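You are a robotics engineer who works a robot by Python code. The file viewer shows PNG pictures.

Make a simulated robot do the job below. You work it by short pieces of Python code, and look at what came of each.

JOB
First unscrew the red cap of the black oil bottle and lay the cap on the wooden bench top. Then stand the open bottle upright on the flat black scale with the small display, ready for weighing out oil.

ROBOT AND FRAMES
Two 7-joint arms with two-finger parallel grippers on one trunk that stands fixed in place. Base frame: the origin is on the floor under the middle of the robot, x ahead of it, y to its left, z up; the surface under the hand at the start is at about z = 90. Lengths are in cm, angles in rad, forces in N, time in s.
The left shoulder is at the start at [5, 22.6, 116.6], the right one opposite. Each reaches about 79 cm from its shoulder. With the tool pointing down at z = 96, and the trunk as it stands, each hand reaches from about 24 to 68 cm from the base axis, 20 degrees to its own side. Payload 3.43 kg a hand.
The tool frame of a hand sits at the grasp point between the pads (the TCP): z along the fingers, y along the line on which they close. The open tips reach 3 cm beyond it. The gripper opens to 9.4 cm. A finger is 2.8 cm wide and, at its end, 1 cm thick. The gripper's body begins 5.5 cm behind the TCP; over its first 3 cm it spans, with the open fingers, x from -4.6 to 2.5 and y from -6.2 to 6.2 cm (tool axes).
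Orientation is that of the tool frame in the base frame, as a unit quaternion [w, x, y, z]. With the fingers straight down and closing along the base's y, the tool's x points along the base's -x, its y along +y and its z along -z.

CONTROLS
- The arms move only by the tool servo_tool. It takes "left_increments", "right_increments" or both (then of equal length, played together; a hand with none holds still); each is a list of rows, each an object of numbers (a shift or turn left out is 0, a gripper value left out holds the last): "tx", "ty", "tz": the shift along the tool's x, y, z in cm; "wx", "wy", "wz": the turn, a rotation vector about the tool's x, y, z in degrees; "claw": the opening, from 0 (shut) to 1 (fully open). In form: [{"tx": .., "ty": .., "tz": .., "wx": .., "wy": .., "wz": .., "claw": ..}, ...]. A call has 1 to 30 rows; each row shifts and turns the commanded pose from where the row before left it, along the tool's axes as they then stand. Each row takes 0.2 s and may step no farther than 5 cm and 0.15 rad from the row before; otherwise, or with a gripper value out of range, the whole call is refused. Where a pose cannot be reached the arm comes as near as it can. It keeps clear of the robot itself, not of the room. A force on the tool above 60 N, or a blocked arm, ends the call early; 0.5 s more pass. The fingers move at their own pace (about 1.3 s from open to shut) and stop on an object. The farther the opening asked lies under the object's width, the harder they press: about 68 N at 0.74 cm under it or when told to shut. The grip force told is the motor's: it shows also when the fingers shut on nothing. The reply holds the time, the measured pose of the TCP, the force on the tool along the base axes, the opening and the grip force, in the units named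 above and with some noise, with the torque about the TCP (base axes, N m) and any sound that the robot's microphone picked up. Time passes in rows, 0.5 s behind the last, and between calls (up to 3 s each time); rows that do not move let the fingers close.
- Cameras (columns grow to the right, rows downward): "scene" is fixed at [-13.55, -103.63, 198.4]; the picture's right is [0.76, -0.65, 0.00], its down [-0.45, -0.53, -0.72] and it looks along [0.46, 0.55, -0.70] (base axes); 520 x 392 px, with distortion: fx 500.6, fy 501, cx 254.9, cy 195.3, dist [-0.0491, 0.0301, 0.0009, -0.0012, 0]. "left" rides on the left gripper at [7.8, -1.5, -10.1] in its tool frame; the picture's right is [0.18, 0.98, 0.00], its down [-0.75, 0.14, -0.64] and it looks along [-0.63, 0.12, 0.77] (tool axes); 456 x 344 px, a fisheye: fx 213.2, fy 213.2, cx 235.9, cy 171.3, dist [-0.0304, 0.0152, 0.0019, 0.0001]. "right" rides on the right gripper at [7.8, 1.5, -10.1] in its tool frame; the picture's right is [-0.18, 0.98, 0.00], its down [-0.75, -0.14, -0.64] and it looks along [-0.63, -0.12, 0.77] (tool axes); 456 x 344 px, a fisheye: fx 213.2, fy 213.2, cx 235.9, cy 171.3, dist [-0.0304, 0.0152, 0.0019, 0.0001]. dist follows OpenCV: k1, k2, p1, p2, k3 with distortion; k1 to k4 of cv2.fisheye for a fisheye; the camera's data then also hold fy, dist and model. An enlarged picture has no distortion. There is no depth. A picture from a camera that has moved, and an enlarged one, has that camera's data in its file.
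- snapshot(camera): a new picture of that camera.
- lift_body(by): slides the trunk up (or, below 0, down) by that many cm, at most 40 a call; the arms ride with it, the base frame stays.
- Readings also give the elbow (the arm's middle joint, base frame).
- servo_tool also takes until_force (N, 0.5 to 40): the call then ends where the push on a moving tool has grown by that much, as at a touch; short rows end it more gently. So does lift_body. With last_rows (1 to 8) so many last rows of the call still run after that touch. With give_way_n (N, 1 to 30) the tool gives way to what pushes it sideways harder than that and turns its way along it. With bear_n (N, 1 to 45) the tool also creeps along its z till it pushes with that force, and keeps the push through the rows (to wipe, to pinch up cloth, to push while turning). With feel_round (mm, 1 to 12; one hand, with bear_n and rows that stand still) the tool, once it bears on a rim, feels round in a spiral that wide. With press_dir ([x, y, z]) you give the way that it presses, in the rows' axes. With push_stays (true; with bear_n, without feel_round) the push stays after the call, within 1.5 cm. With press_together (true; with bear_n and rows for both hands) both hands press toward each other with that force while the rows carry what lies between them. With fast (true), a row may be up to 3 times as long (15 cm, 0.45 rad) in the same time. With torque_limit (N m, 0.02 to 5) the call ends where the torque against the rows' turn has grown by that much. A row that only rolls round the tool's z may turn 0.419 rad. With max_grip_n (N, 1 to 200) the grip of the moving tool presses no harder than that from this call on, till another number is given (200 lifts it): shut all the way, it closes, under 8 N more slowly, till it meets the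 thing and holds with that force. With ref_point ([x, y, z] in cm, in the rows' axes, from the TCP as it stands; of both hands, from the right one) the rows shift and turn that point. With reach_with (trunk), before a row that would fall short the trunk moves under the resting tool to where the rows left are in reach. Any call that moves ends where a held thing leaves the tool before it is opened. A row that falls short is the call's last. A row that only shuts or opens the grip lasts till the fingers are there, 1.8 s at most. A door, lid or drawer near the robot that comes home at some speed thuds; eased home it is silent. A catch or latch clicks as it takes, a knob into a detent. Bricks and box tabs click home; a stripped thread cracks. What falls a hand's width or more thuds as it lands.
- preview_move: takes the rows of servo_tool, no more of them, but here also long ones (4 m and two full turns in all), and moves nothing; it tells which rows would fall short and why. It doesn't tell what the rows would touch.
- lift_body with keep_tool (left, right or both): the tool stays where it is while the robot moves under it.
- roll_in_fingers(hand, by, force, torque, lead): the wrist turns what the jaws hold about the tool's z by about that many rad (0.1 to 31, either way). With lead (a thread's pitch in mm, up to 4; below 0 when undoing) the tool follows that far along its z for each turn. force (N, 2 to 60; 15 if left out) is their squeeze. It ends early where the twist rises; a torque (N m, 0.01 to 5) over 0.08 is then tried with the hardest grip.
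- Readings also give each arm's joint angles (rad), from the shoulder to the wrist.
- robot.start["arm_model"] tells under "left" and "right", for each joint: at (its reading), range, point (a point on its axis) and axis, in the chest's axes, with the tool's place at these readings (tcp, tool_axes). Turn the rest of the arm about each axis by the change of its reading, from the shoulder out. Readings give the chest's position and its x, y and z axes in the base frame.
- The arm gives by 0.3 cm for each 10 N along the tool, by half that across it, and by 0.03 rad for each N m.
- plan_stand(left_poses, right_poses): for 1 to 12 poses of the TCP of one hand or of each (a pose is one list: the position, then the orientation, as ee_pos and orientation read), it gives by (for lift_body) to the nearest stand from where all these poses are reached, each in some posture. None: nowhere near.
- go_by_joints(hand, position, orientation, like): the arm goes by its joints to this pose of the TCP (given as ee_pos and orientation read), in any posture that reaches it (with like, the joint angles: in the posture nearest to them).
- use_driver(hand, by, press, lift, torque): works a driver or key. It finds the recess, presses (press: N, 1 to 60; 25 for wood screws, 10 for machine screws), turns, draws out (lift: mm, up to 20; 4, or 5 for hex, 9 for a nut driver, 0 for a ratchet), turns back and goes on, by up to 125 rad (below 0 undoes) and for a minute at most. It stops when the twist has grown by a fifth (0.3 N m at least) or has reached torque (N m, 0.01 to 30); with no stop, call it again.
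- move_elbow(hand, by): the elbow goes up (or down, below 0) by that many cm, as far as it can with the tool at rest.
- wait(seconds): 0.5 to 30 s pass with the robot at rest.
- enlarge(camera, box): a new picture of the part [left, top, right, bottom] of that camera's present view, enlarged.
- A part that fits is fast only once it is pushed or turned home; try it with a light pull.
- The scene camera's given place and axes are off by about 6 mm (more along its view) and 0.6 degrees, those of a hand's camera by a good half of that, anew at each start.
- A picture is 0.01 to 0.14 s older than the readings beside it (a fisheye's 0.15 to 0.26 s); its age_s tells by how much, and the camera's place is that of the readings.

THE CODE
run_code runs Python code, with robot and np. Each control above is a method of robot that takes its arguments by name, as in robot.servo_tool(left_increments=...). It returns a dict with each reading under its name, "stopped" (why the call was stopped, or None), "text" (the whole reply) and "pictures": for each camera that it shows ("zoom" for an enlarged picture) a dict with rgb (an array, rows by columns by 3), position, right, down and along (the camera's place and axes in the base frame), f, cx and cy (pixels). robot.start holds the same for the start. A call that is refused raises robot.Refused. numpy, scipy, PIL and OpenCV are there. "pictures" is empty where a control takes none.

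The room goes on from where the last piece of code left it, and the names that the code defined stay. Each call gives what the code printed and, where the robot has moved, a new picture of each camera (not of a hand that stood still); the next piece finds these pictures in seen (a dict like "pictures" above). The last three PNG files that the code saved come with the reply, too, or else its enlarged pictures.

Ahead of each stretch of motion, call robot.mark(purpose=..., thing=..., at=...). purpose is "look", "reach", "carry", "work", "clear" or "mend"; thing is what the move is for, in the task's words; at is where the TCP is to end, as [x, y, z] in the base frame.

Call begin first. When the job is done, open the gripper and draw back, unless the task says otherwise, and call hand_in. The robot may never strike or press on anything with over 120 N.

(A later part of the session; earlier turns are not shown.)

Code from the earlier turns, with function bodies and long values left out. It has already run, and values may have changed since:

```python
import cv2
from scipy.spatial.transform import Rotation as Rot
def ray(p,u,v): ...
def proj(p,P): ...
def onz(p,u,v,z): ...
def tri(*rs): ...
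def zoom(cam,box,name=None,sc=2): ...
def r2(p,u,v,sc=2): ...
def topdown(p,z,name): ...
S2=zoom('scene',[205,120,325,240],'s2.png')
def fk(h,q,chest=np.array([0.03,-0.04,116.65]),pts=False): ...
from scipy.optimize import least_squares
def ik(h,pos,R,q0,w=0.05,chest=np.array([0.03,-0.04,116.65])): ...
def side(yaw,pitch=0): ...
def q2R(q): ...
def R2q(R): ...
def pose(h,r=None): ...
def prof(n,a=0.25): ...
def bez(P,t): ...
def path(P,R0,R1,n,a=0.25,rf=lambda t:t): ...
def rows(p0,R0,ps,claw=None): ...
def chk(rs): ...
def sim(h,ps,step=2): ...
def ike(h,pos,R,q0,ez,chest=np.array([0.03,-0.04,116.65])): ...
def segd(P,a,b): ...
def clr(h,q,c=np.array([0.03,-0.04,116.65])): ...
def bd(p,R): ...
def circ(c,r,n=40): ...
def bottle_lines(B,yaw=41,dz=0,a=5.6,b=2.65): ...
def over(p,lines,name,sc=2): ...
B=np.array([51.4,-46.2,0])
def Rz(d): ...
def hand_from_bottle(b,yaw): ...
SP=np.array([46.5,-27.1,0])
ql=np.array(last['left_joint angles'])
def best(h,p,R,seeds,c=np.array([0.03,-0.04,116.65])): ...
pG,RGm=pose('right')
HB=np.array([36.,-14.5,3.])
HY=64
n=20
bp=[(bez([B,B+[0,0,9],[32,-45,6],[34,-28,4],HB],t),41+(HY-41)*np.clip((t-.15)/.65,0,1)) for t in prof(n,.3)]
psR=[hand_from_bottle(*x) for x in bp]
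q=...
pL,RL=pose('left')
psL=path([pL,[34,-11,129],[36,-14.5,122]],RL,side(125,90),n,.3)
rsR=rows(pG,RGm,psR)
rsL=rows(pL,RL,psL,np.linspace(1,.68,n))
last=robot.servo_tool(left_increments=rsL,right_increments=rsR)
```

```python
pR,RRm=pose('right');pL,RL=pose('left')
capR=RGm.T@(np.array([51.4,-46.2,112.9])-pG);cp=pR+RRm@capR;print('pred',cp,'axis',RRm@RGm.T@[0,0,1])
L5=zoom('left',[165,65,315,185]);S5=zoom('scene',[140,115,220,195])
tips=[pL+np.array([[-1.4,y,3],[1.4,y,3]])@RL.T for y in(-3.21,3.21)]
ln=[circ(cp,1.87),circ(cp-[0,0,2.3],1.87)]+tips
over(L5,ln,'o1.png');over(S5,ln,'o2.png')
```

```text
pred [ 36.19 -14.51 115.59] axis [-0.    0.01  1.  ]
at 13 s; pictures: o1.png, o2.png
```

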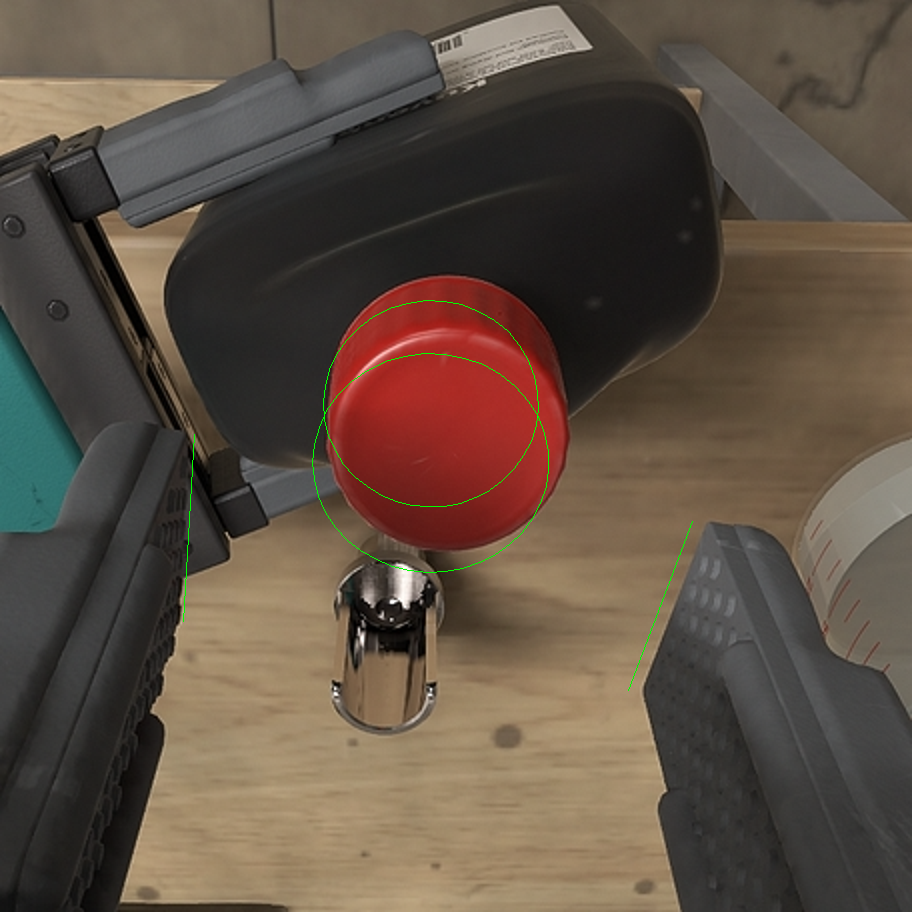

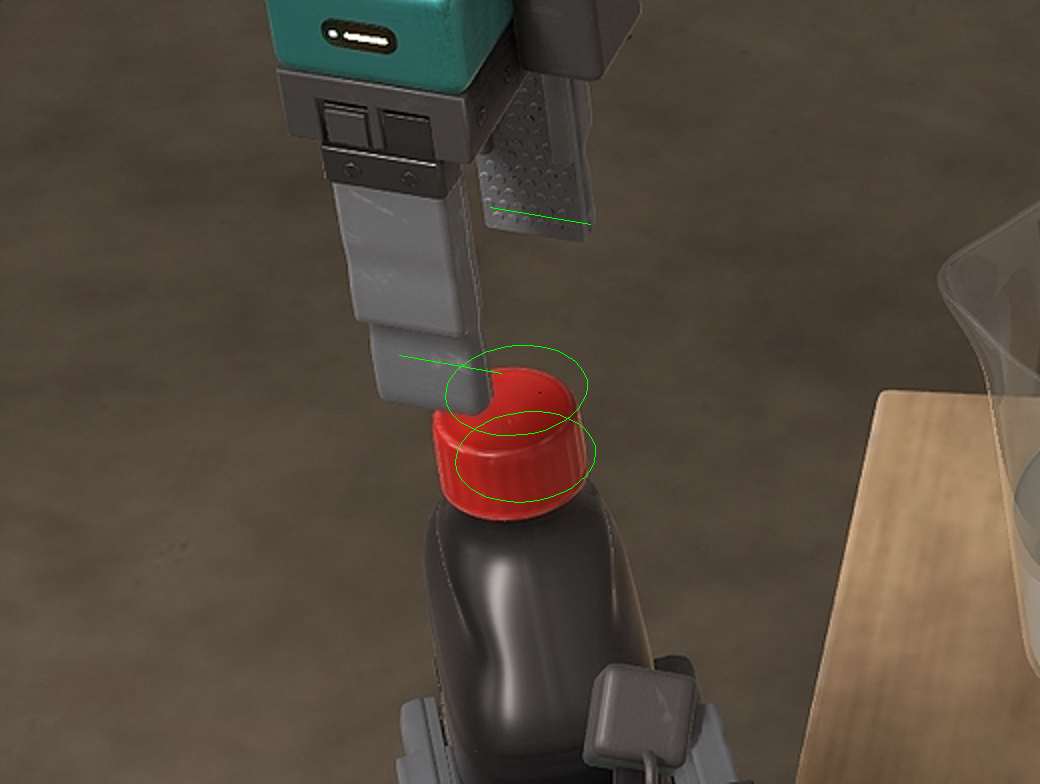

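```python
C,e=tri(r2(S5,513,392),r2(L5,446.5,439.5));print(C,e,'in tool',RL.T@(C-pL))
# silhouette fit in left camera
def redmask(p):
    a=p['rgb'].astype(float);return ((a[...,0]>1.9*a[...,1])&(a[...,0]>60)).astype(np.uint8)
cs,_=cv2.findContours(redmask(L5),cv2.RETR_EXTERNAL,cv2.CHAIN_APPROX_NONE);cn=max(cs,key=cv2.contourArea)[:,0].astype(float)
D=np.stack([np.cos(np.linspace(0,6.283,36,endpoint=False)),np.sin(np.linspace(0,6.283,36,endpoint=False))])
sup=(cn@D).max(0)+.5
for r in (1.82,1.87,1.92):
    f=lambda x:(proj(L5,np.r_[circ(x[:3]-[0,0,.1],r,90),circ(x[:3],r-.1,90),circ(x[:3]-[0,0,x[3]],r,90)])@D).max(0)-sup
    o=least_squares(f,np.r_[C,2.3]);print(r,o.x,np.abs(o.fun).max(),RL.T@(o.x[:3]-pL))
```

```text
[ 36.22 -14.12 115.2 ] [0.08, 0.08] in tool [0.14 0.29 6.78]
1.82 [ 35.73 -13.72 116.54   1.96] 1.5758745346676903 [0.74 0.12 5.43]
1.87 [ 35.88 -13.85 116.12   2.01] 1.5758746835904844 [0.55 0.17 5.86]
1.92 [ 36.02 -13.99 115.69   2.06] 1.5758746792290026 [0.36 0.21 6.29]
at 13 s; pictures: none, as the robot has not moved
```

```python
T=np.array([36.15,-14.1,116.6])
robot.mark(purpose='reach',thing='red cap',at=[float(v) for v in T])
rs=rows(pL,RL,path([pL,T+[0,0,2.5],T],RL,side(122,90),6,.4),np.linspace(.67,.58,6))
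last=robot.servo_tool(left_increments=rs);print(last['text'])
pL,RL=pose('left')
L6=zoom('left',[165,85,315,215]);S6=zoom('scene',[140,115,220,195])
g=last['left_finger_gap']/2+.15
ln=[circ(pL+1.2*RL[:,2],1.95),circ(pL+3.3*RL[:,2],1.95)]+[pL+np.array([[-1.4,y,3],[1.4,y,3]])@RL.T for y in(-g,g)]
over(L6,ln,'o1.png');over(S6,ln,'o2.png');R6=zoom('right',[120,0,260,70],'o3.png')
```

```text
time: 14.5
left_ee_pos: [36.19, -14.05, 116.64]
left_orientation: [0.0, 0.484, 0.875, 0.002]
left_ft_force: [0.0, -0.9, 0.0]
left_moment: [0.01, -0.01, 0.0]
left_finger_gap: 5.49
left_grasp_force: 0.1
left_joint angles: [2.072, -0.204, -1.513, 1.196, -1.098, 1.705, -2.707]
left_elbow: [30.64, 14.44, 130.86]
right_ee_pos: [35.53, -16.07, 103.85]
right_orientation: [-0.339, 0.651, 0.408, 0.543]
right_ft_force: [0.7, 0.5, -8.8]
right_moment: [-0.14, 0.05, 0.0]
right_finger_gap: 6.04
right_grasp_force: 45.9
right_joint angles: [0.538, 1.548, -0.932, 2.372, -0.044, 0.264, -1.89]
right_elbow: [7.23, -52.73, 115.18]
left joints allow a turn about the tool's z of: [0.349, -4.363]
trunk travel left (down, up): [-19.4, 7.3]
chest position: [0.07, -0.06, 116.61]
chest axes: [[1.0, 0.0, -0.0005], [0.0, 1.0, 0.0002], [0.0005, -0.0002, 1.0]]
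at 14 s; pictures: scene, left, o1.png, o2.png, o3.png
```

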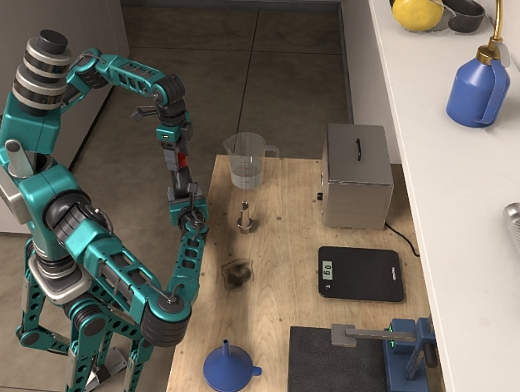

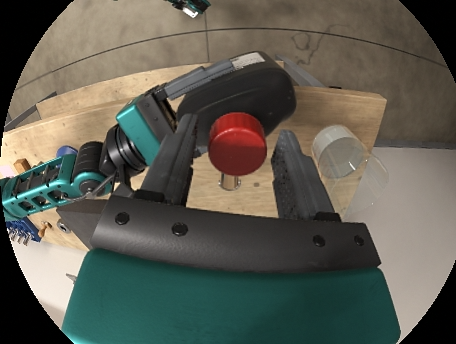

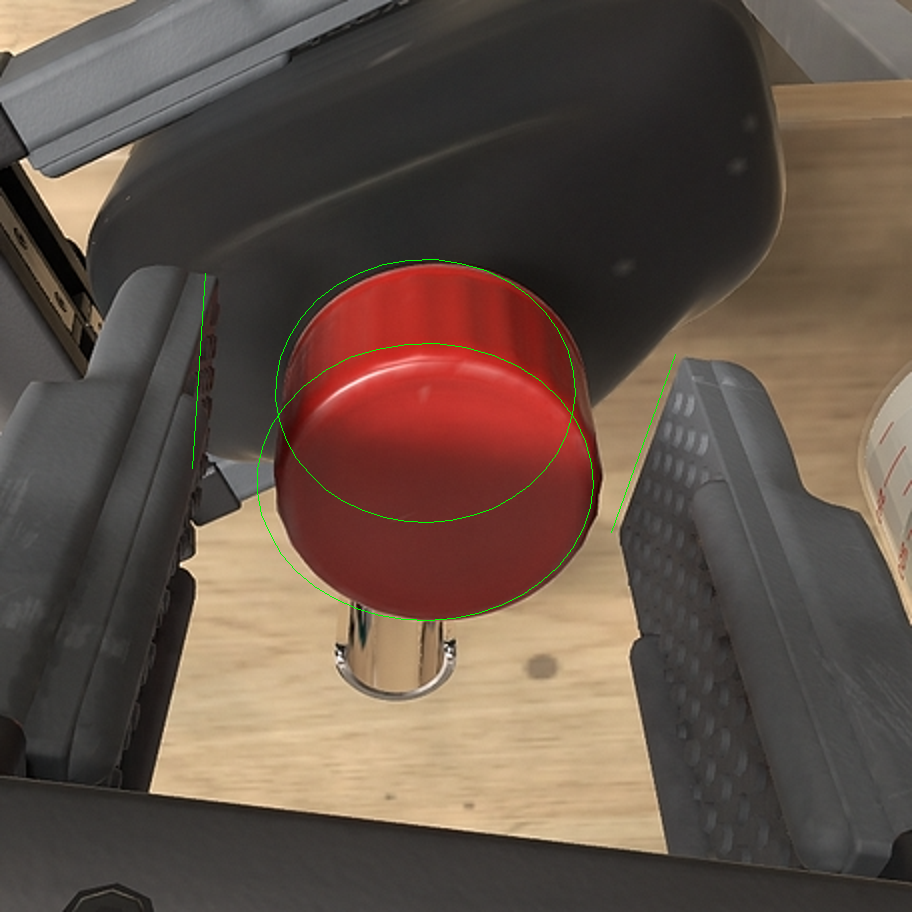

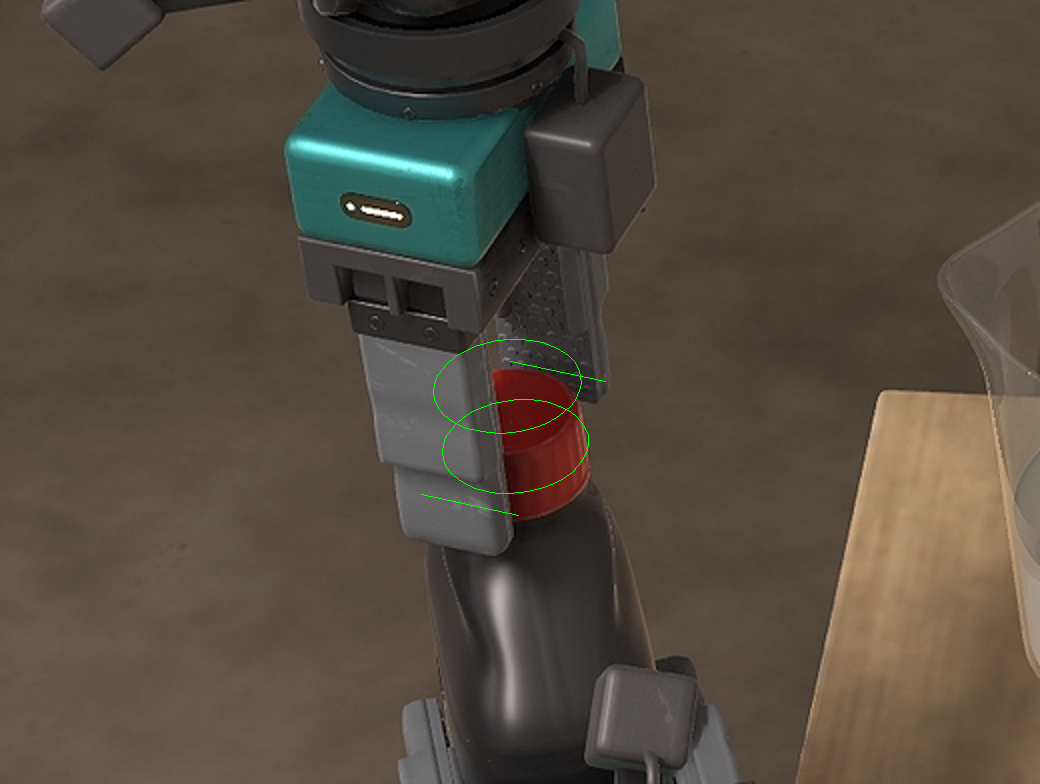

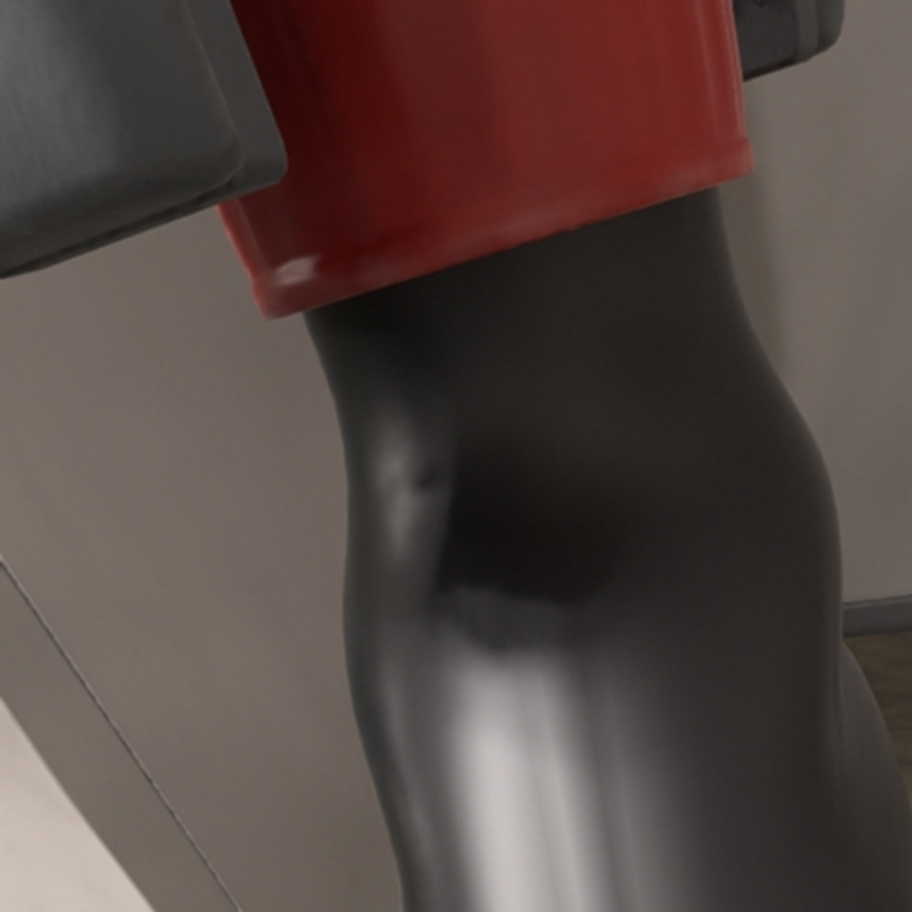

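```python
last=robot.servo_tool(left_increments=[{'tx':-.11,'ty':.04,'tz':.2,'claw':.54},{'tx':-.11,'ty':.04,'tz':.2,'claw':.47},{'claw':0}],max_grip_n=60)
print(last['text'])
for d in (250,290,320):
    print(d,robot.preview_move(left_increments=[{'wz':-d/20,'tz':-.3*d/360/20}]*20)['text'])
R6=zoom('right',[120,0,260,70],'o3.png')
```

```text
time: 15.8
left_ee_pos: [36.36, -14.28, 116.01]
left_orientation: [-0.001, 0.484, 0.875, 0.002]
left_ft_force: [-1.6, -1.4, 0.6]
left_moment: [-0.02, 0.03, -0.03]
left_finger_gap: 3.83
left_grasp_force: 54.3
left_joint angles: [2.061, -0.209, -1.518, 1.19, -1.103, 1.698, -2.712]
left_elbow: [30.82, 14.54, 130.66]
right_ee_pos: [35.38, -16.12, 103.76]
right_orientation: [-0.338, 0.652, 0.406, 0.544]
right_ft_force: [1.6, 1.0, -6.1]
right_moment: [-0.16, 0.19, -0.03]
right_finger_gap: 6.04
right_grasp_force: 45.2
right_joint angles: [0.534, 1.55, -0.934, 2.372, -0.035, 0.264, -1.899]
right_elbow: [7.23, -52.73, 115.18]
left joints allow a turn about the tool's z of: [0.349, -4.189]
trunk travel left (down, up): [-19.4, 7.3]
chest position: [0.07, -0.06, 116.61]
chest axes: [[1.0, 0.0, -0.0005], [0.0, 1.0, 0.0002], [0.0005, -0.0002, 1.0]]
250 every row is in reach
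290 every row is in reach
320 every row is in reach
at 16 s; pictures: scene, left, o3.png
```

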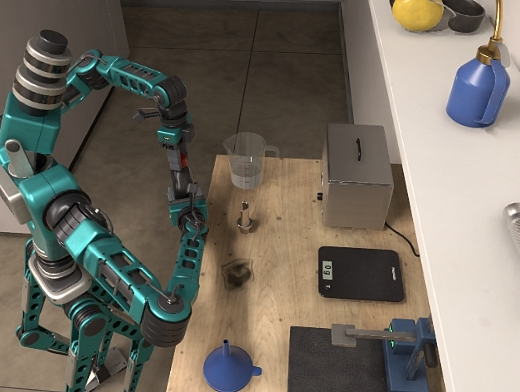

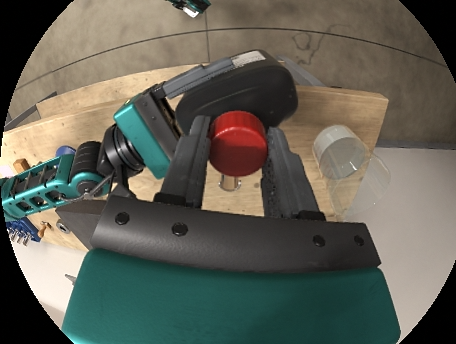

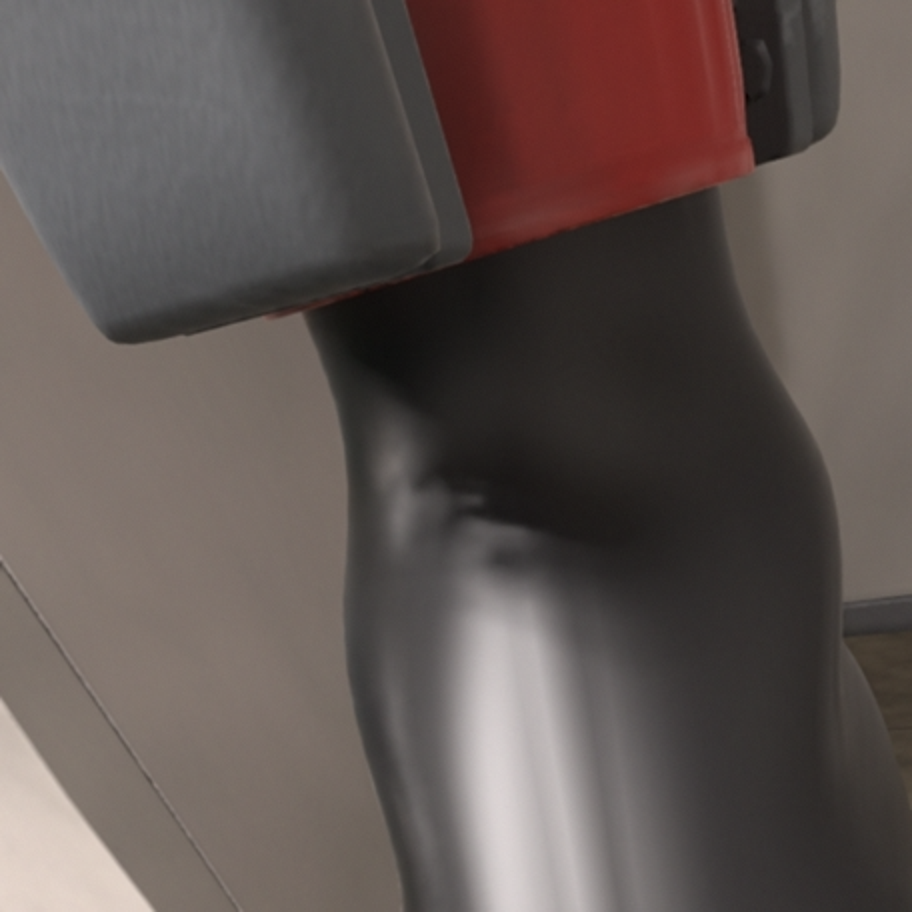

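```python
pL,RL=pose('left');pL0=pL.copy()
robot.mark(purpose='work',thing='red cap',at=[float(v) for v in pL+[0,0,.3]])
ang=[4,8,12,16]+[20]*9+[15]
last=robot.servo_tool(left_increments=[{'wz':-a,'tz':-.35*a/360} for a in ang],torque_limit=2.5)
print(sum(ang),last['text'])
R6=zoom('right',[120,0,260,70],'o3.png');S6=zoom('scene',[140,115,220,195],'o2.png')
```

```text
235 time: 19.2
left_ee_pos: [36.27, -14.29, 116.26]
left_orientation: [0.002, 1.0, -0.023, 0.002]
left_ft_force: [-2.9, 0.2, -1.2]
left_moment: [-0.11, 0.02, -0.03]
left_finger_gap: 3.83
left_grasp_force: 54.2
left_joint angles: [2.47, -0.286, -2.033, 1.196, -0.487, 1.396, 1.11]
left_elbow: [23.64, 12.35, 138.64]
right_ee_pos: [35.43, -16.14, 103.73]
right_orientation: [-0.343, 0.654, 0.403, 0.542]
right_ft_force: [3.8, 0.0, -7.7]
right_moment: [0.07, 0.49, -0.05]
right_finger_gap: 6.04
right_grasp_force: 45.1
right_joint angles: [0.536, 1.548, -0.934, 2.368, -0.033, 0.267, -1.888]
right_elbow: [7.23, -52.73, 115.18]
left joints allow a turn about the tool's z of: [4.363, -0.873]
trunk travel left (down, up): [-19.4, 7.3]
chest position: [0.07, -0.06, 116.59]
chest axes: [[1.0, 0.0, -0.0005], [0.0, 1.0, 0.0002], [0.0005, -0.0002, 1.0]]
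at 19 s; pictures: scene, right, left, o3.png, o2.png
```

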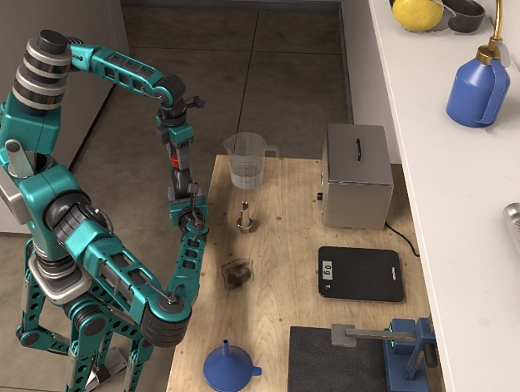

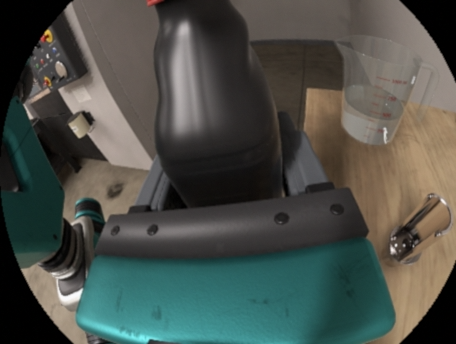

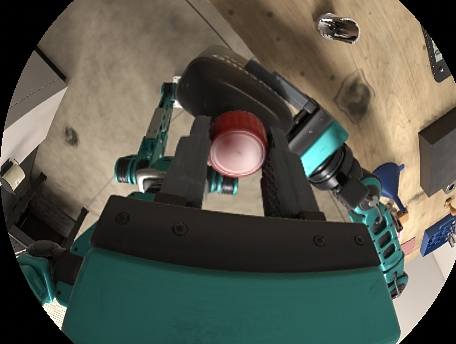

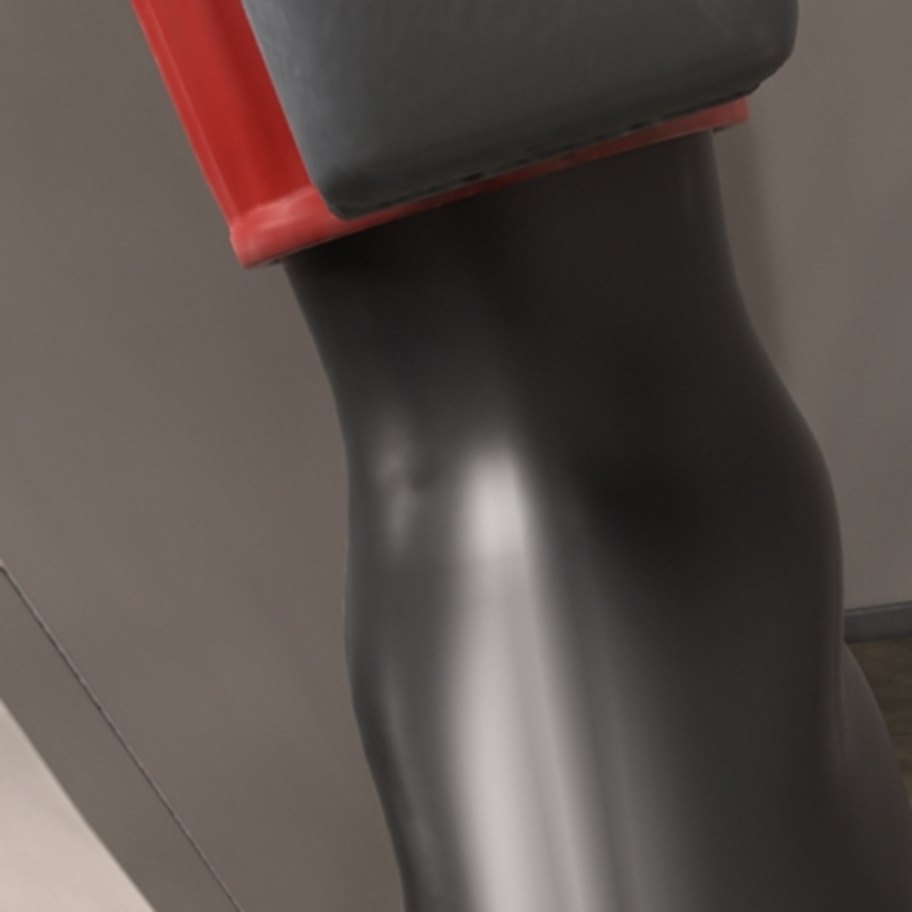

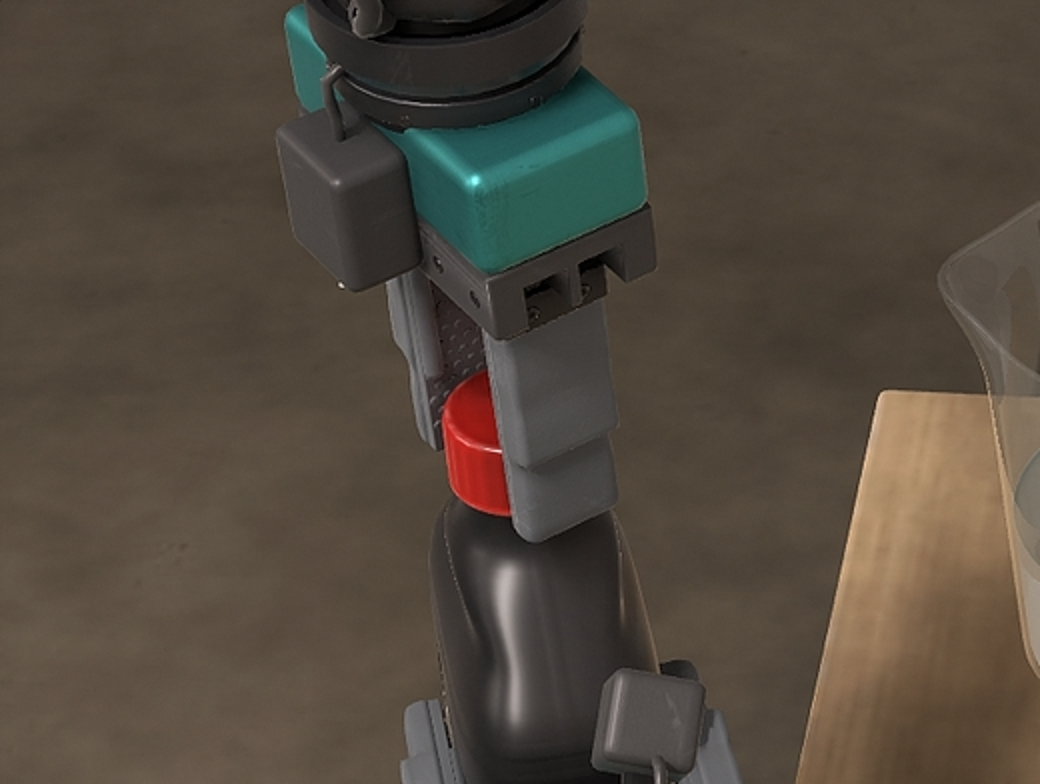

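```python
ang=[12,20,20,20,18,10]
rs=[{'wz':-a,'tz':-.38*a/360-.2/6} for a in ang]+[{},{}]
t=robot.preview_move(left_increments=rs)['text'];print(t)
if t.startswith('every'):
    last=robot.servo_tool(left_increments=rs,torque_limit=1.5)
    print(last['text'])
    R6=zoom('right',[120,0,260,70],'o3.png');S6=zoom('scene',[140,115,220,195],'o2.png')
```

```text
every row is in reach
time: 20.8
left_ee_pos: [36.37, -14.35, 116.59]
left_orientation: [-0.001, 0.66, 0.751, -0.001]
left_ft_force: [-0.3, 0.1, 0.5]
left_mean force: [-0.56, -0.32, -0.04]
left_moment: [0.03, 0.0, 0.02]
left_finger_gap: 3.83
left_grasp_force: 54.2
left_joint angles: [2.552, -0.333, -2.147, 1.182, -0.33, 1.377, 2.761]
left_elbow: [21.62, 11.0, 139.73]
right_ee_pos: [35.39, -16.1, 103.75]
right_orientation: [-0.338, 0.652, 0.406, 0.544]
right_ft_force: [-0.3, -0.3, -9.1]
right_mean force: [0.67, 0.33, -8.28]
right_moment: [-0.17, 0.11, 0.01]
right_finger_gap: 6.04
right_grasp_force: 45.2
right_joint angles: [0.532, 1.548, -0.934, 2.37, -0.03, 0.265, -1.909]
right_elbow: [7.23, -52.73, 115.18]
left joints allow a turn about the tool's z of: [6.109, -0.175]
trunk travel left (down, up): [-19.4, 7.3]
chest position: [0.08, -0.06, 116.66]
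chest axes: [[1.0, 0.0, -0.0006], [0.0, 1.0, 0.0002], [0.0006, -0.0002, 1.0]]
at 21 s; pictures: scene, right, left, o3.png, o2.png
```

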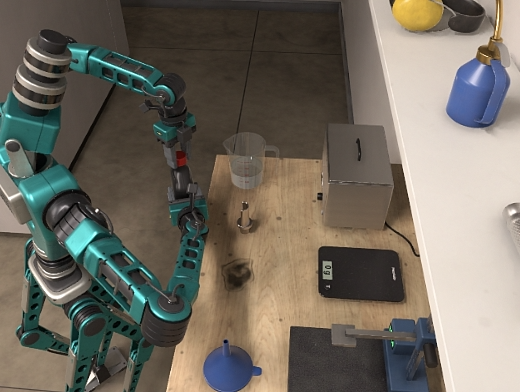

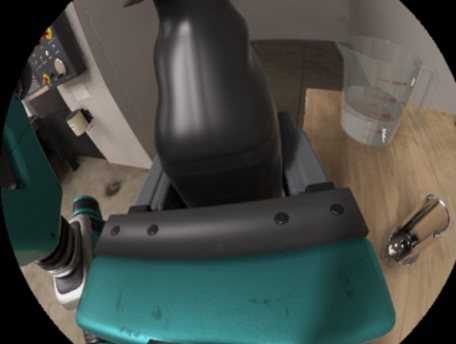

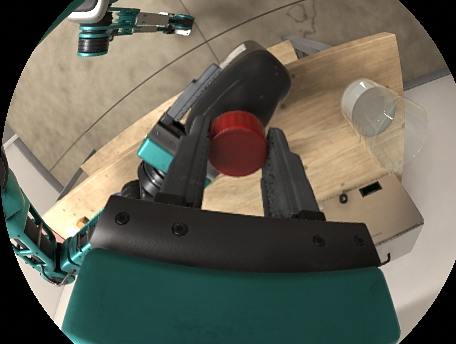

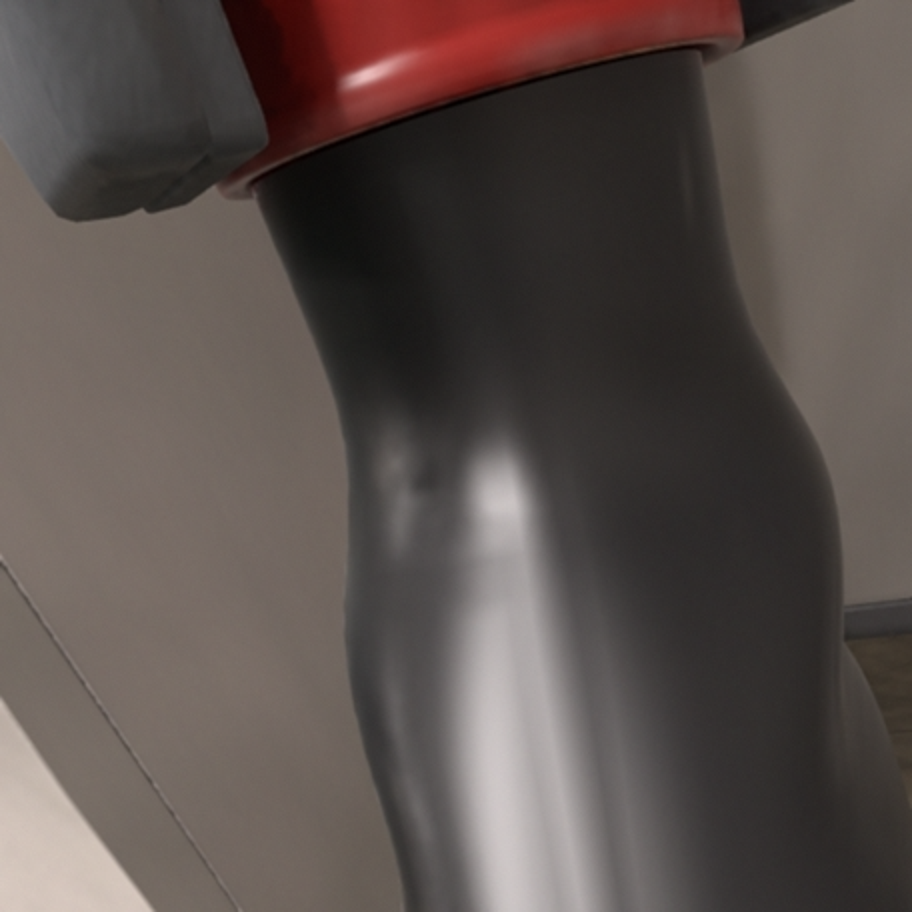

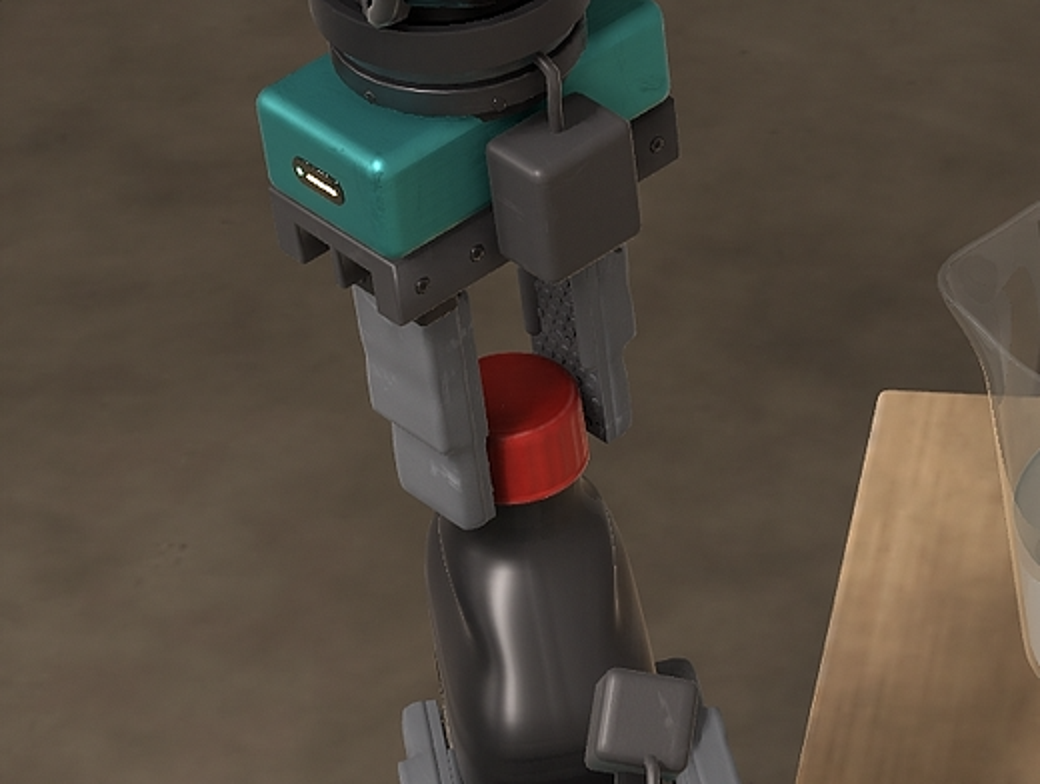

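```python
pL,RL=pose('left')
robot.mark(purpose='work',thing='red cap',at=[float(v) for v in pL+[0,0,3.5]])
last=robot.servo_tool(left_increments=[{'tz':-.3},{'tz':-.4}]+[{'tz':-.47}]*6,until_force=6)
print(last['text'])
S6=zoom('scene',[140,115,220,195],'o2.png');L6=zoom('left',[165,45,315,195],'o1.png')
```

```text
time: 22.8
left_ee_pos: [36.33, -14.15, 120.16]
left_orientation: [-0.002, 0.662, 0.75, 0.0]
left_ft_force: [-0.7, -0.4, -0.8]
left_moment: [0.0, 0.0, 0.03]
left_finger_gap: 3.83
left_grasp_force: 54.0
left_joint angles: [2.571, -0.333, -2.126, 1.084, -0.321, 1.485, 2.744]
left_elbow: [21.18, 10.97, 139.91]
right_ee_pos: [35.4, -16.1, 103.76]
right_orientation: [-0.338, 0.651, 0.406, 0.545]
right_ft_force: [-0.3, 0.6, -8.6]
right_moment: [-0.14, 0.08, -0.03]
right_finger_gap: 6.04
right_grasp_force: 44.8
right_joint angles: [0.532, 1.548, -0.934, 2.37, -0.026, 0.265, -1.911]
right_elbow: [7.23, -52.73, 115.18]
left joints allow a turn about the tool's z of: [6.109, -0.175]
trunk travel left (down, up): [-19.4, 7.3]
chest position: [0.06, -0.13, 116.71]
chest axes: [[1.0, 0.0, -0.0005], [0.0, 1.0, 0.0002], [0.0005, -0.0002, 1.0]]
at 23 s; pictures: scene, left, o2.png, o1.png
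```

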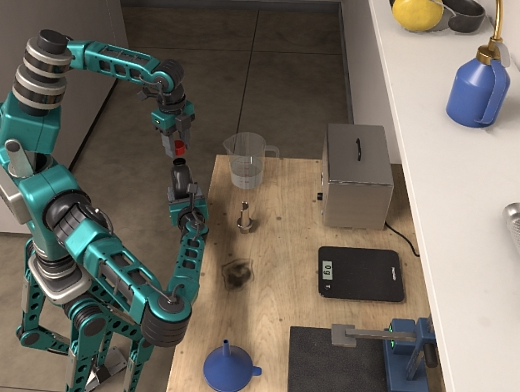

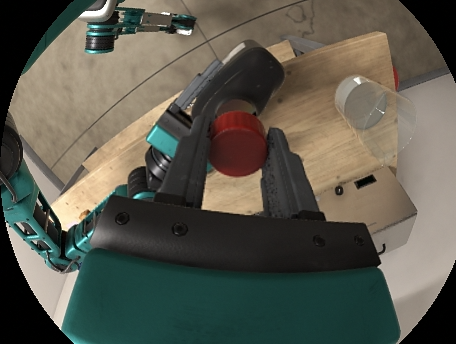

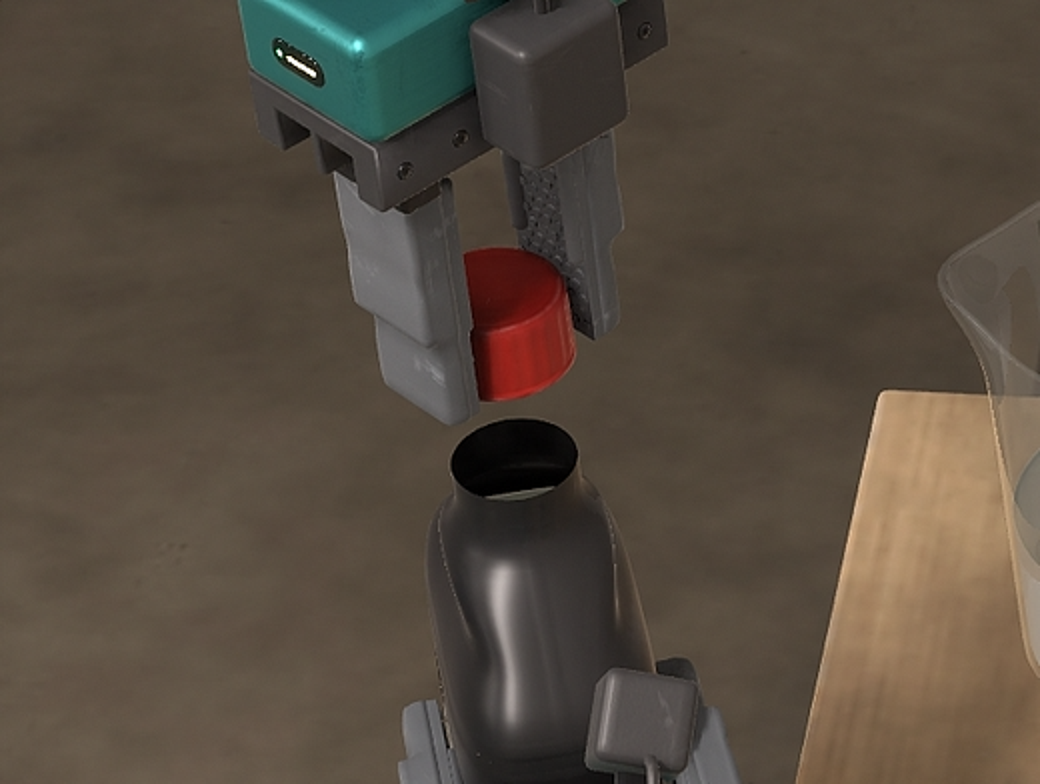

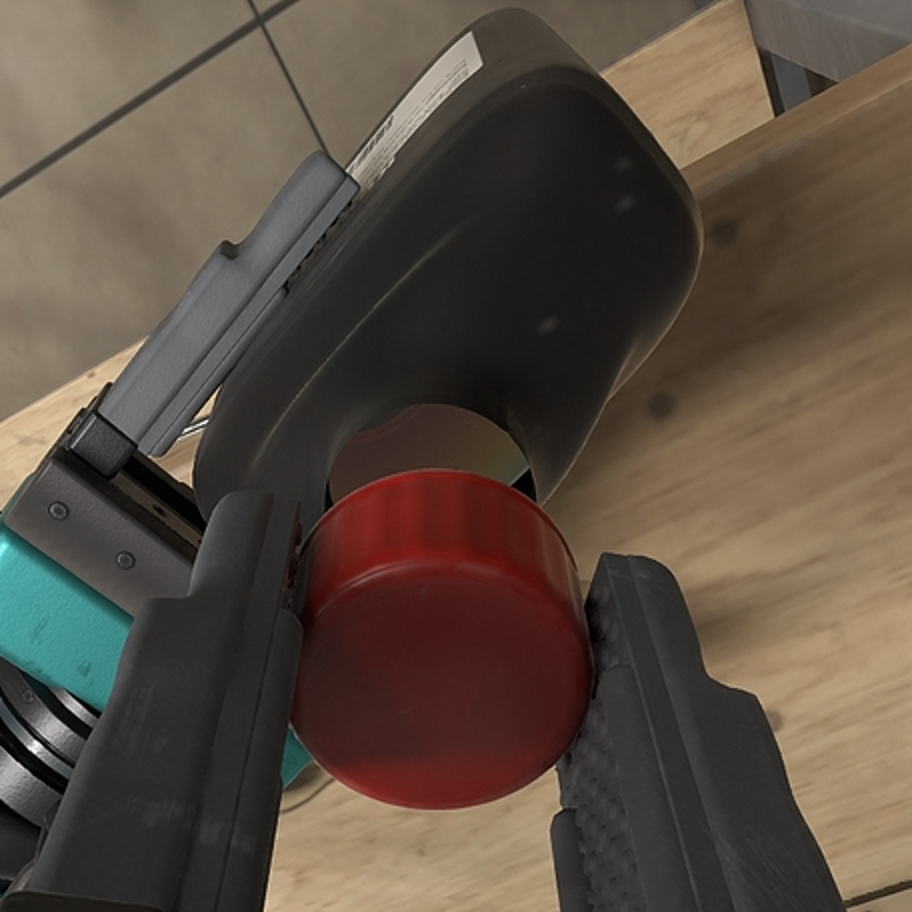

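```python
L7=zoom('left',[290,20,430,190]);R7=zoom('right',[300,20,450,180])
JC=np.array([61.9,-11.1,0])
ln=[circ(JC+[0,0,90],4.9),circ(JC+[0,0,104.3],6),circ([47,-16.8,90],1.95),np.array([[30,-26,90],[61.8,5.8,90]])]
over(L7,ln,'o1.png');over(R7,ln[:3],'o2.png');over(S2,ln,'o3.png')
pR,RRm=pose('right');pL,RL=pose('left')
bR=RGm.T@(np.array([51.4,-46.2,90])-pG)
print('bottle base',pR+RRm@bR,'axis',RRm@RGm.T@[0,0,1])
b0=pR+RRm@bR
SC=np.array([60,-60.8,95.3]);n=30
def hand2(b,yw,blend):
    Rt=Rz(yw-41)@RGm
    err=Rot.from_matrix(RRm@(Rz(64-41)@RGm).T).as_rotvec()
    Rt=Rot.from_rotvec(err*(1-blend)).as_matrix()@Rt
    return b-Rt@bR,Rt
sm=lambda t:(lambda u:u*u*(3-2*u))(np.clip(t,0,1))
bp=[(bez([b0,[32,-31,94],[33,-45,97],[48,-54,96.5],SC],t),64-64*sm((t-.2)/.8),0) for t in prof(n,.3)]
psR=[hand2(*x) for x in bp]
q=np.array(last['right_joint angles'])
Rc=side(108,94);CP=np.array([47,-16.8,90]);Tc=CP-3.1*Rc[:,2]
m=21
psL=[(pL,RL)]*(n-m-2)+path([pL,[45,-13,120],Tc+[-.5,1,14],Tc+[0,0,1.8]],RL,Rc,m,.3)
psL+=[psL[-1]]*2
for (p,R),(b,yw,_),(pl_,_) in zip(psR,bp,psL):
    q,e=ik('right',p,R,q);d=np.abs(Rz(yw).T@(SP-b));c=clr('right',q)
    print(b,round(yw),q,round(e,2),fk('right',q,pts=True)[2][3],c['fun'],c['pad'],round(np.hypot(max(d[0]-5.6,0),max(d[1]-3.1,0))-2.2,1),pl_)
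sim('left',psL,4)
rsR=rows(pR,RRm,psR);rsL=rows(pL,RL,psL);chk(rsR);chk(rsL)
print(robot.preview_move(left_increments=rsL,right_increments=rsR)['text'])
```

```text
bottle base [ 36.13 -14.75  92.57] axis [-0.    0.01  1.  ]
[ 36.06 -14.99  92.6 ] 64 [ 0.53  1.56 -0.93  2.37  0.01  0.27 -1.95] 0.0 [  7.01 -52.97 115.62] 16.0 31.8 9.4 [ 36.33 -14.15 120.16]
[ 35.89 -15.7   92.66] 64 [ 0.53  1.59 -0.94  2.37  0.08  0.31 -2.01] 0.0 [  6.52 -53.01 116.43] 16.4 32.0 9.2 [ 36.33 -14.15 120.16]
[ 35.62 -16.86  92.77] 64 [ 0.55  1.64 -0.97  2.36  0.16  0.36 -2.08] 0.0 [  5.74 -53.03 117.65] 17.0 32.3 9.0 [ 36.33 -14.15 120.16]
[ 35.29 -18.42  92.93] 64 [ 0.56  1.7  -1.01  2.34  0.22  0.43 -2.14] 0.0 [  4.75 -52.95 119.1 ] 17.4 32.6 8.6 [ 36.33 -14.15 120.16]
[ 34.94 -20.31  93.13] 64 [ 0.58  1.76 -1.04  2.31  0.25  0.52 -2.17] 0.0 [  3.66 -52.76 120.59] 17.5 32.5 8.1 [ 36.33 -14.15 120.16]
[ 34.63 -22.47  93.38] 64 [ 0.59  1.82 -1.07  2.28  0.27  0.61 -2.19] 0.0 [  2.62 -52.48 121.99] 17.2 31.9 7.4 [ 36.33 -14.15 120.16]
[ 34.4  -24.81  93.66] 64 [ 0.59  1.87 -1.09  2.23  0.28  0.71 -2.19] 0.0 [  1.75 -52.16 123.17] 16.5 30.7 6.6 [ 36.33 -14.15 120.16]
[ 34.3  -27.25  93.96] 64 [ 0.59  1.91 -1.11  2.17  0.28  0.8  -2.18] 0.0 [  1.12 -51.88 124.05] 15.4 29.0 5.6 [ 36.53 -14.12 120.15]
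[ 34.36 -29.69  94.26] 63 [ 0.59  1.93 -1.12  2.1   0.28  0.88 -2.17] 0.0 [  0.65 -51.65 124.68] 14.2 26.9 4.7 [ 37.09 -14.06 120.11]
[ 34.59 -32.07  94.56] 62 [ 0.6   1.96 -1.14  2.05  0.3   0.94 -2.17] 0.0 [  0.25 -51.45 125.14] 13.2 24.9 4.5 [ 37.94 -13.97 119.97]
[ 34.99 -34.38  94.85] 60 [ 0.61  1.97 -1.16  1.99  0.32  0.98 -2.16] 0.0 [ -0.1  -51.29 125.46] 12.2 23.2 5.0 [ 38.98 -13.9  119.65]
[ 35.58 -36.61  95.11] 56 [ 0.61  1.98 -1.17  1.95  0.34  0.99 -2.16] 0.0 [ -0.39 -51.17 125.67] 11.5 21.7 6.2 [ 40.09 -13.86 119.08]
[ 36.34 -38.77  95.35] 53 [ 0.62  1.99 -1.19  1.9   0.38  0.99 -2.16] 0.0 [ -0.61 -51.1  125.77] 11.0 20.5 7.6 [ 41.18 -13.88 118.25]
[ 37.28 -40.85  95.56] 48 [ 0.63  1.99 -1.2   1.87  0.41  0.96 -2.16] 0.0 [ -0.77 -51.07 125.76] 10.7 19.5 8.6 [ 42.16 -13.96 117.19]
[ 38.38 -42.85  95.74] 44 [ 0.65  1.99 -1.21  1.84  0.45  0.92 -2.15] 0.0 [ -0.85 -51.09 125.64] 10.6 18.7 9.3 [ 43.02 -14.08 115.93]
[ 39.65 -44.77  95.89] 39 [ 0.66  1.98 -1.21  1.81  0.49  0.86 -2.15] 0.0 [ -0.83 -51.17 125.4 ] 10.7 18.1 10.3 [ 43.76 -14.25 114.49]
[ 41.08 -46.61  96.  ] 34 [ 0.67  1.97 -1.2   1.79  0.53  0.79 -2.15] 0.0 [ -0.69 -51.32 125.01] 10.9 17.6 11.8 [ 44.41 -14.45 112.89]
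[ 42.65 -48.38  96.08] 29 [ 0.68  1.95 -1.2   1.77  0.57  0.71 -2.16] 0.0 [ -0.4  -51.53 124.46] 11.2 17.1 13.7 [ 44.96 -14.68 111.15]
[ 44.35 -50.07  96.12] 24 [ 0.7   1.92 -1.18  1.75  0.61  0.62 -2.16] 0.0 [  0.07 -51.8  123.72] 11.6 16.7 15.8 [ 45.42 -14.93 109.29]
[ 46.17 -51.68  96.12] 19 [ 0.71  1.88 -1.16  1.72  0.64  0.52 -2.17] 0.0 [  0.76 -52.12 122.79] 12.0 16.3 18.0 [ 45.81 -15.2  107.32]
[ 48.09 -53.22  96.09] 14 [ 0.73  1.83 -1.13  1.68  0.66  0.43 -2.18] 0.0 [  1.68 -52.44 121.68] 12.3 16.0 20.4 [ 46.12 -15.47 105.26]
[ 50.09 -54.69  96.02] 10 [ 0.74  1.77 -1.09  1.63  0.65  0.34 -2.17] 0.0 [  2.86 -52.74 120.41] 12.5 15.8 22.5 [ 46.38 -15.73 103.13]
[ 52.08 -56.04  95.92] 7 [ 0.73  1.7  -1.04  1.57  0.61  0.26 -2.14] 0.0 [  4.24 -52.94 119.07] 12.5 15.6 24.1 [ 46.58 -15.99 100.99]
[ 53.98 -57.26  95.81] 4 [ 0.7   1.63 -0.96  1.5   0.48  0.21 -2.03] 0.0 [  5.71 -53.03 117.62] 12.3 15.5 25.3 [ 46.72 -16.21  99.  ]
[ 55.72 -58.32  95.68] 2 [ 0.74  1.56 -0.95  1.43  0.2   0.17 -1.78] 0.0 [  7.16 -52.97 116.05] 11.9 15.5 26.3 [ 46.82 -16.38  97.29]
[ 57.21 -59.2   95.56] 1 [ 0.88  1.5  -1.04  1.35 -0.03  0.17 -1.58] 0.0 [  8.6  -52.79 114.99] 11.6 15.4 27.3 [ 46.89 -16.5   95.98]
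[ 58.41 -59.89  95.45] 0 [ 0.97  1.46 -1.11  1.28 -0.15  0.18 -1.48] 0.0 [  9.89 -52.57 114.38] 11.5 15.3 28.2 [ 46.92 -16.57  95.17]
[ 59.29 -60.4   95.37] 0 [ 1.02  1.42 -1.15  1.23 -0.2   0.2  -1.44] 0.0 [ 10.89 -52.36 114.01] 11.4 15.2 28.8 [ 46.93 -16.59  94.89]
[ 59.82 -60.7   95.32] 0 [ 1.04  1.4  -1.16  1.19 -0.22  0.22 -1.42] 0.0 [ 11.53 -52.21 113.79] 11.4 15.1 29.3 [ 46.93 -16.59  94.89]
[ 60.  -60.8  95.3] 0 [ 1.05  1.39 -1.17  1.18 -0.23  0.22 -1.42] 0.0 [ 11.74 -52.16 113.72] 11.4 15.1 29.4 [ 46.93 -16.59  94.89]
0 tcp [ 36.33 -14.15 120.16] q [ 2.57 -0.33 -2.13  1.09 -0.32  1.48  2.74] e0.00 elb [ 21.13  11.02 139.91] wr [ 36.38 -14.19 139.16]
4 tcp [ 36.33 -14.15 120.16] q [ 2.57 -0.33 -2.13  1.09 -0.32  1.48  2.74] e0.00 elb [ 21.13  11.02 139.91] wr [ 36.38 -14.19 139.16]
8 tcp [ 37.09 -14.06 120.11] q [ 2.56 -0.33 -2.14  1.07 -0.33  1.49  2.73] e0.00 elb [ 21.51  10.93 139.6 ] wr [ 37.13 -14.06 139.11]
12 tcp [ 41.18 -13.88 118.25] q [ 2.45 -0.36 -2.2   0.95 -0.36  1.49  2.7 ] e0.00 elb [ 23.76  10.18 137.37] wr [ 41.15 -13.62 137.25]
16 tcp [ 44.41 -14.45 112.89] q [ 2.29 -0.38 -2.22  0.9  -0.46  1.41  2.74] e0.00 elb [ 26.63   9.65 133.97] wr [ 44.27 -13.87 131.89]
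20 tcp [ 46.12 -15.47 105.26] q [ 2.08 -0.38 -2.16  0.9  -0.68  1.3   2.85] e0.00 elb [ 29.7    9.58 129.14] wr [ 45.87 -14.56 124.23]
24 tcp [ 46.82 -16.38  97.29] q [ 1.84 -0.38 -2.09  0.87 -0.95  1.23  2.96] e0.00 elb [ 31.88   9.51 123.05] wr [ 46.45 -15.19 116.25]
28 tcp [ 46.93 -16.59  94.89] q [ 1.77 -0.38 -2.07  0.85 -1.02  1.22  2.98] e0.16 elb [ 32.26   9.49 121.11] wr [ 46.62 -15.2  113.86]
29 tcp [ 46.93 -16.59  94.89] q [ 1.77 -0.38 -2.07  0.85 -1.02  1.22  2.98] e0.16 elb [ 32.26   9.49 121.11] wr [ 46.62 -15.2  113.86]
30 max step 2.456099648358303 0.08911508782521521
30 max step 2.162252886626258 0.01236122014926108
every row is in reach
at 23 s; pictures: scene, o1.png, o2.png, o3.png
```

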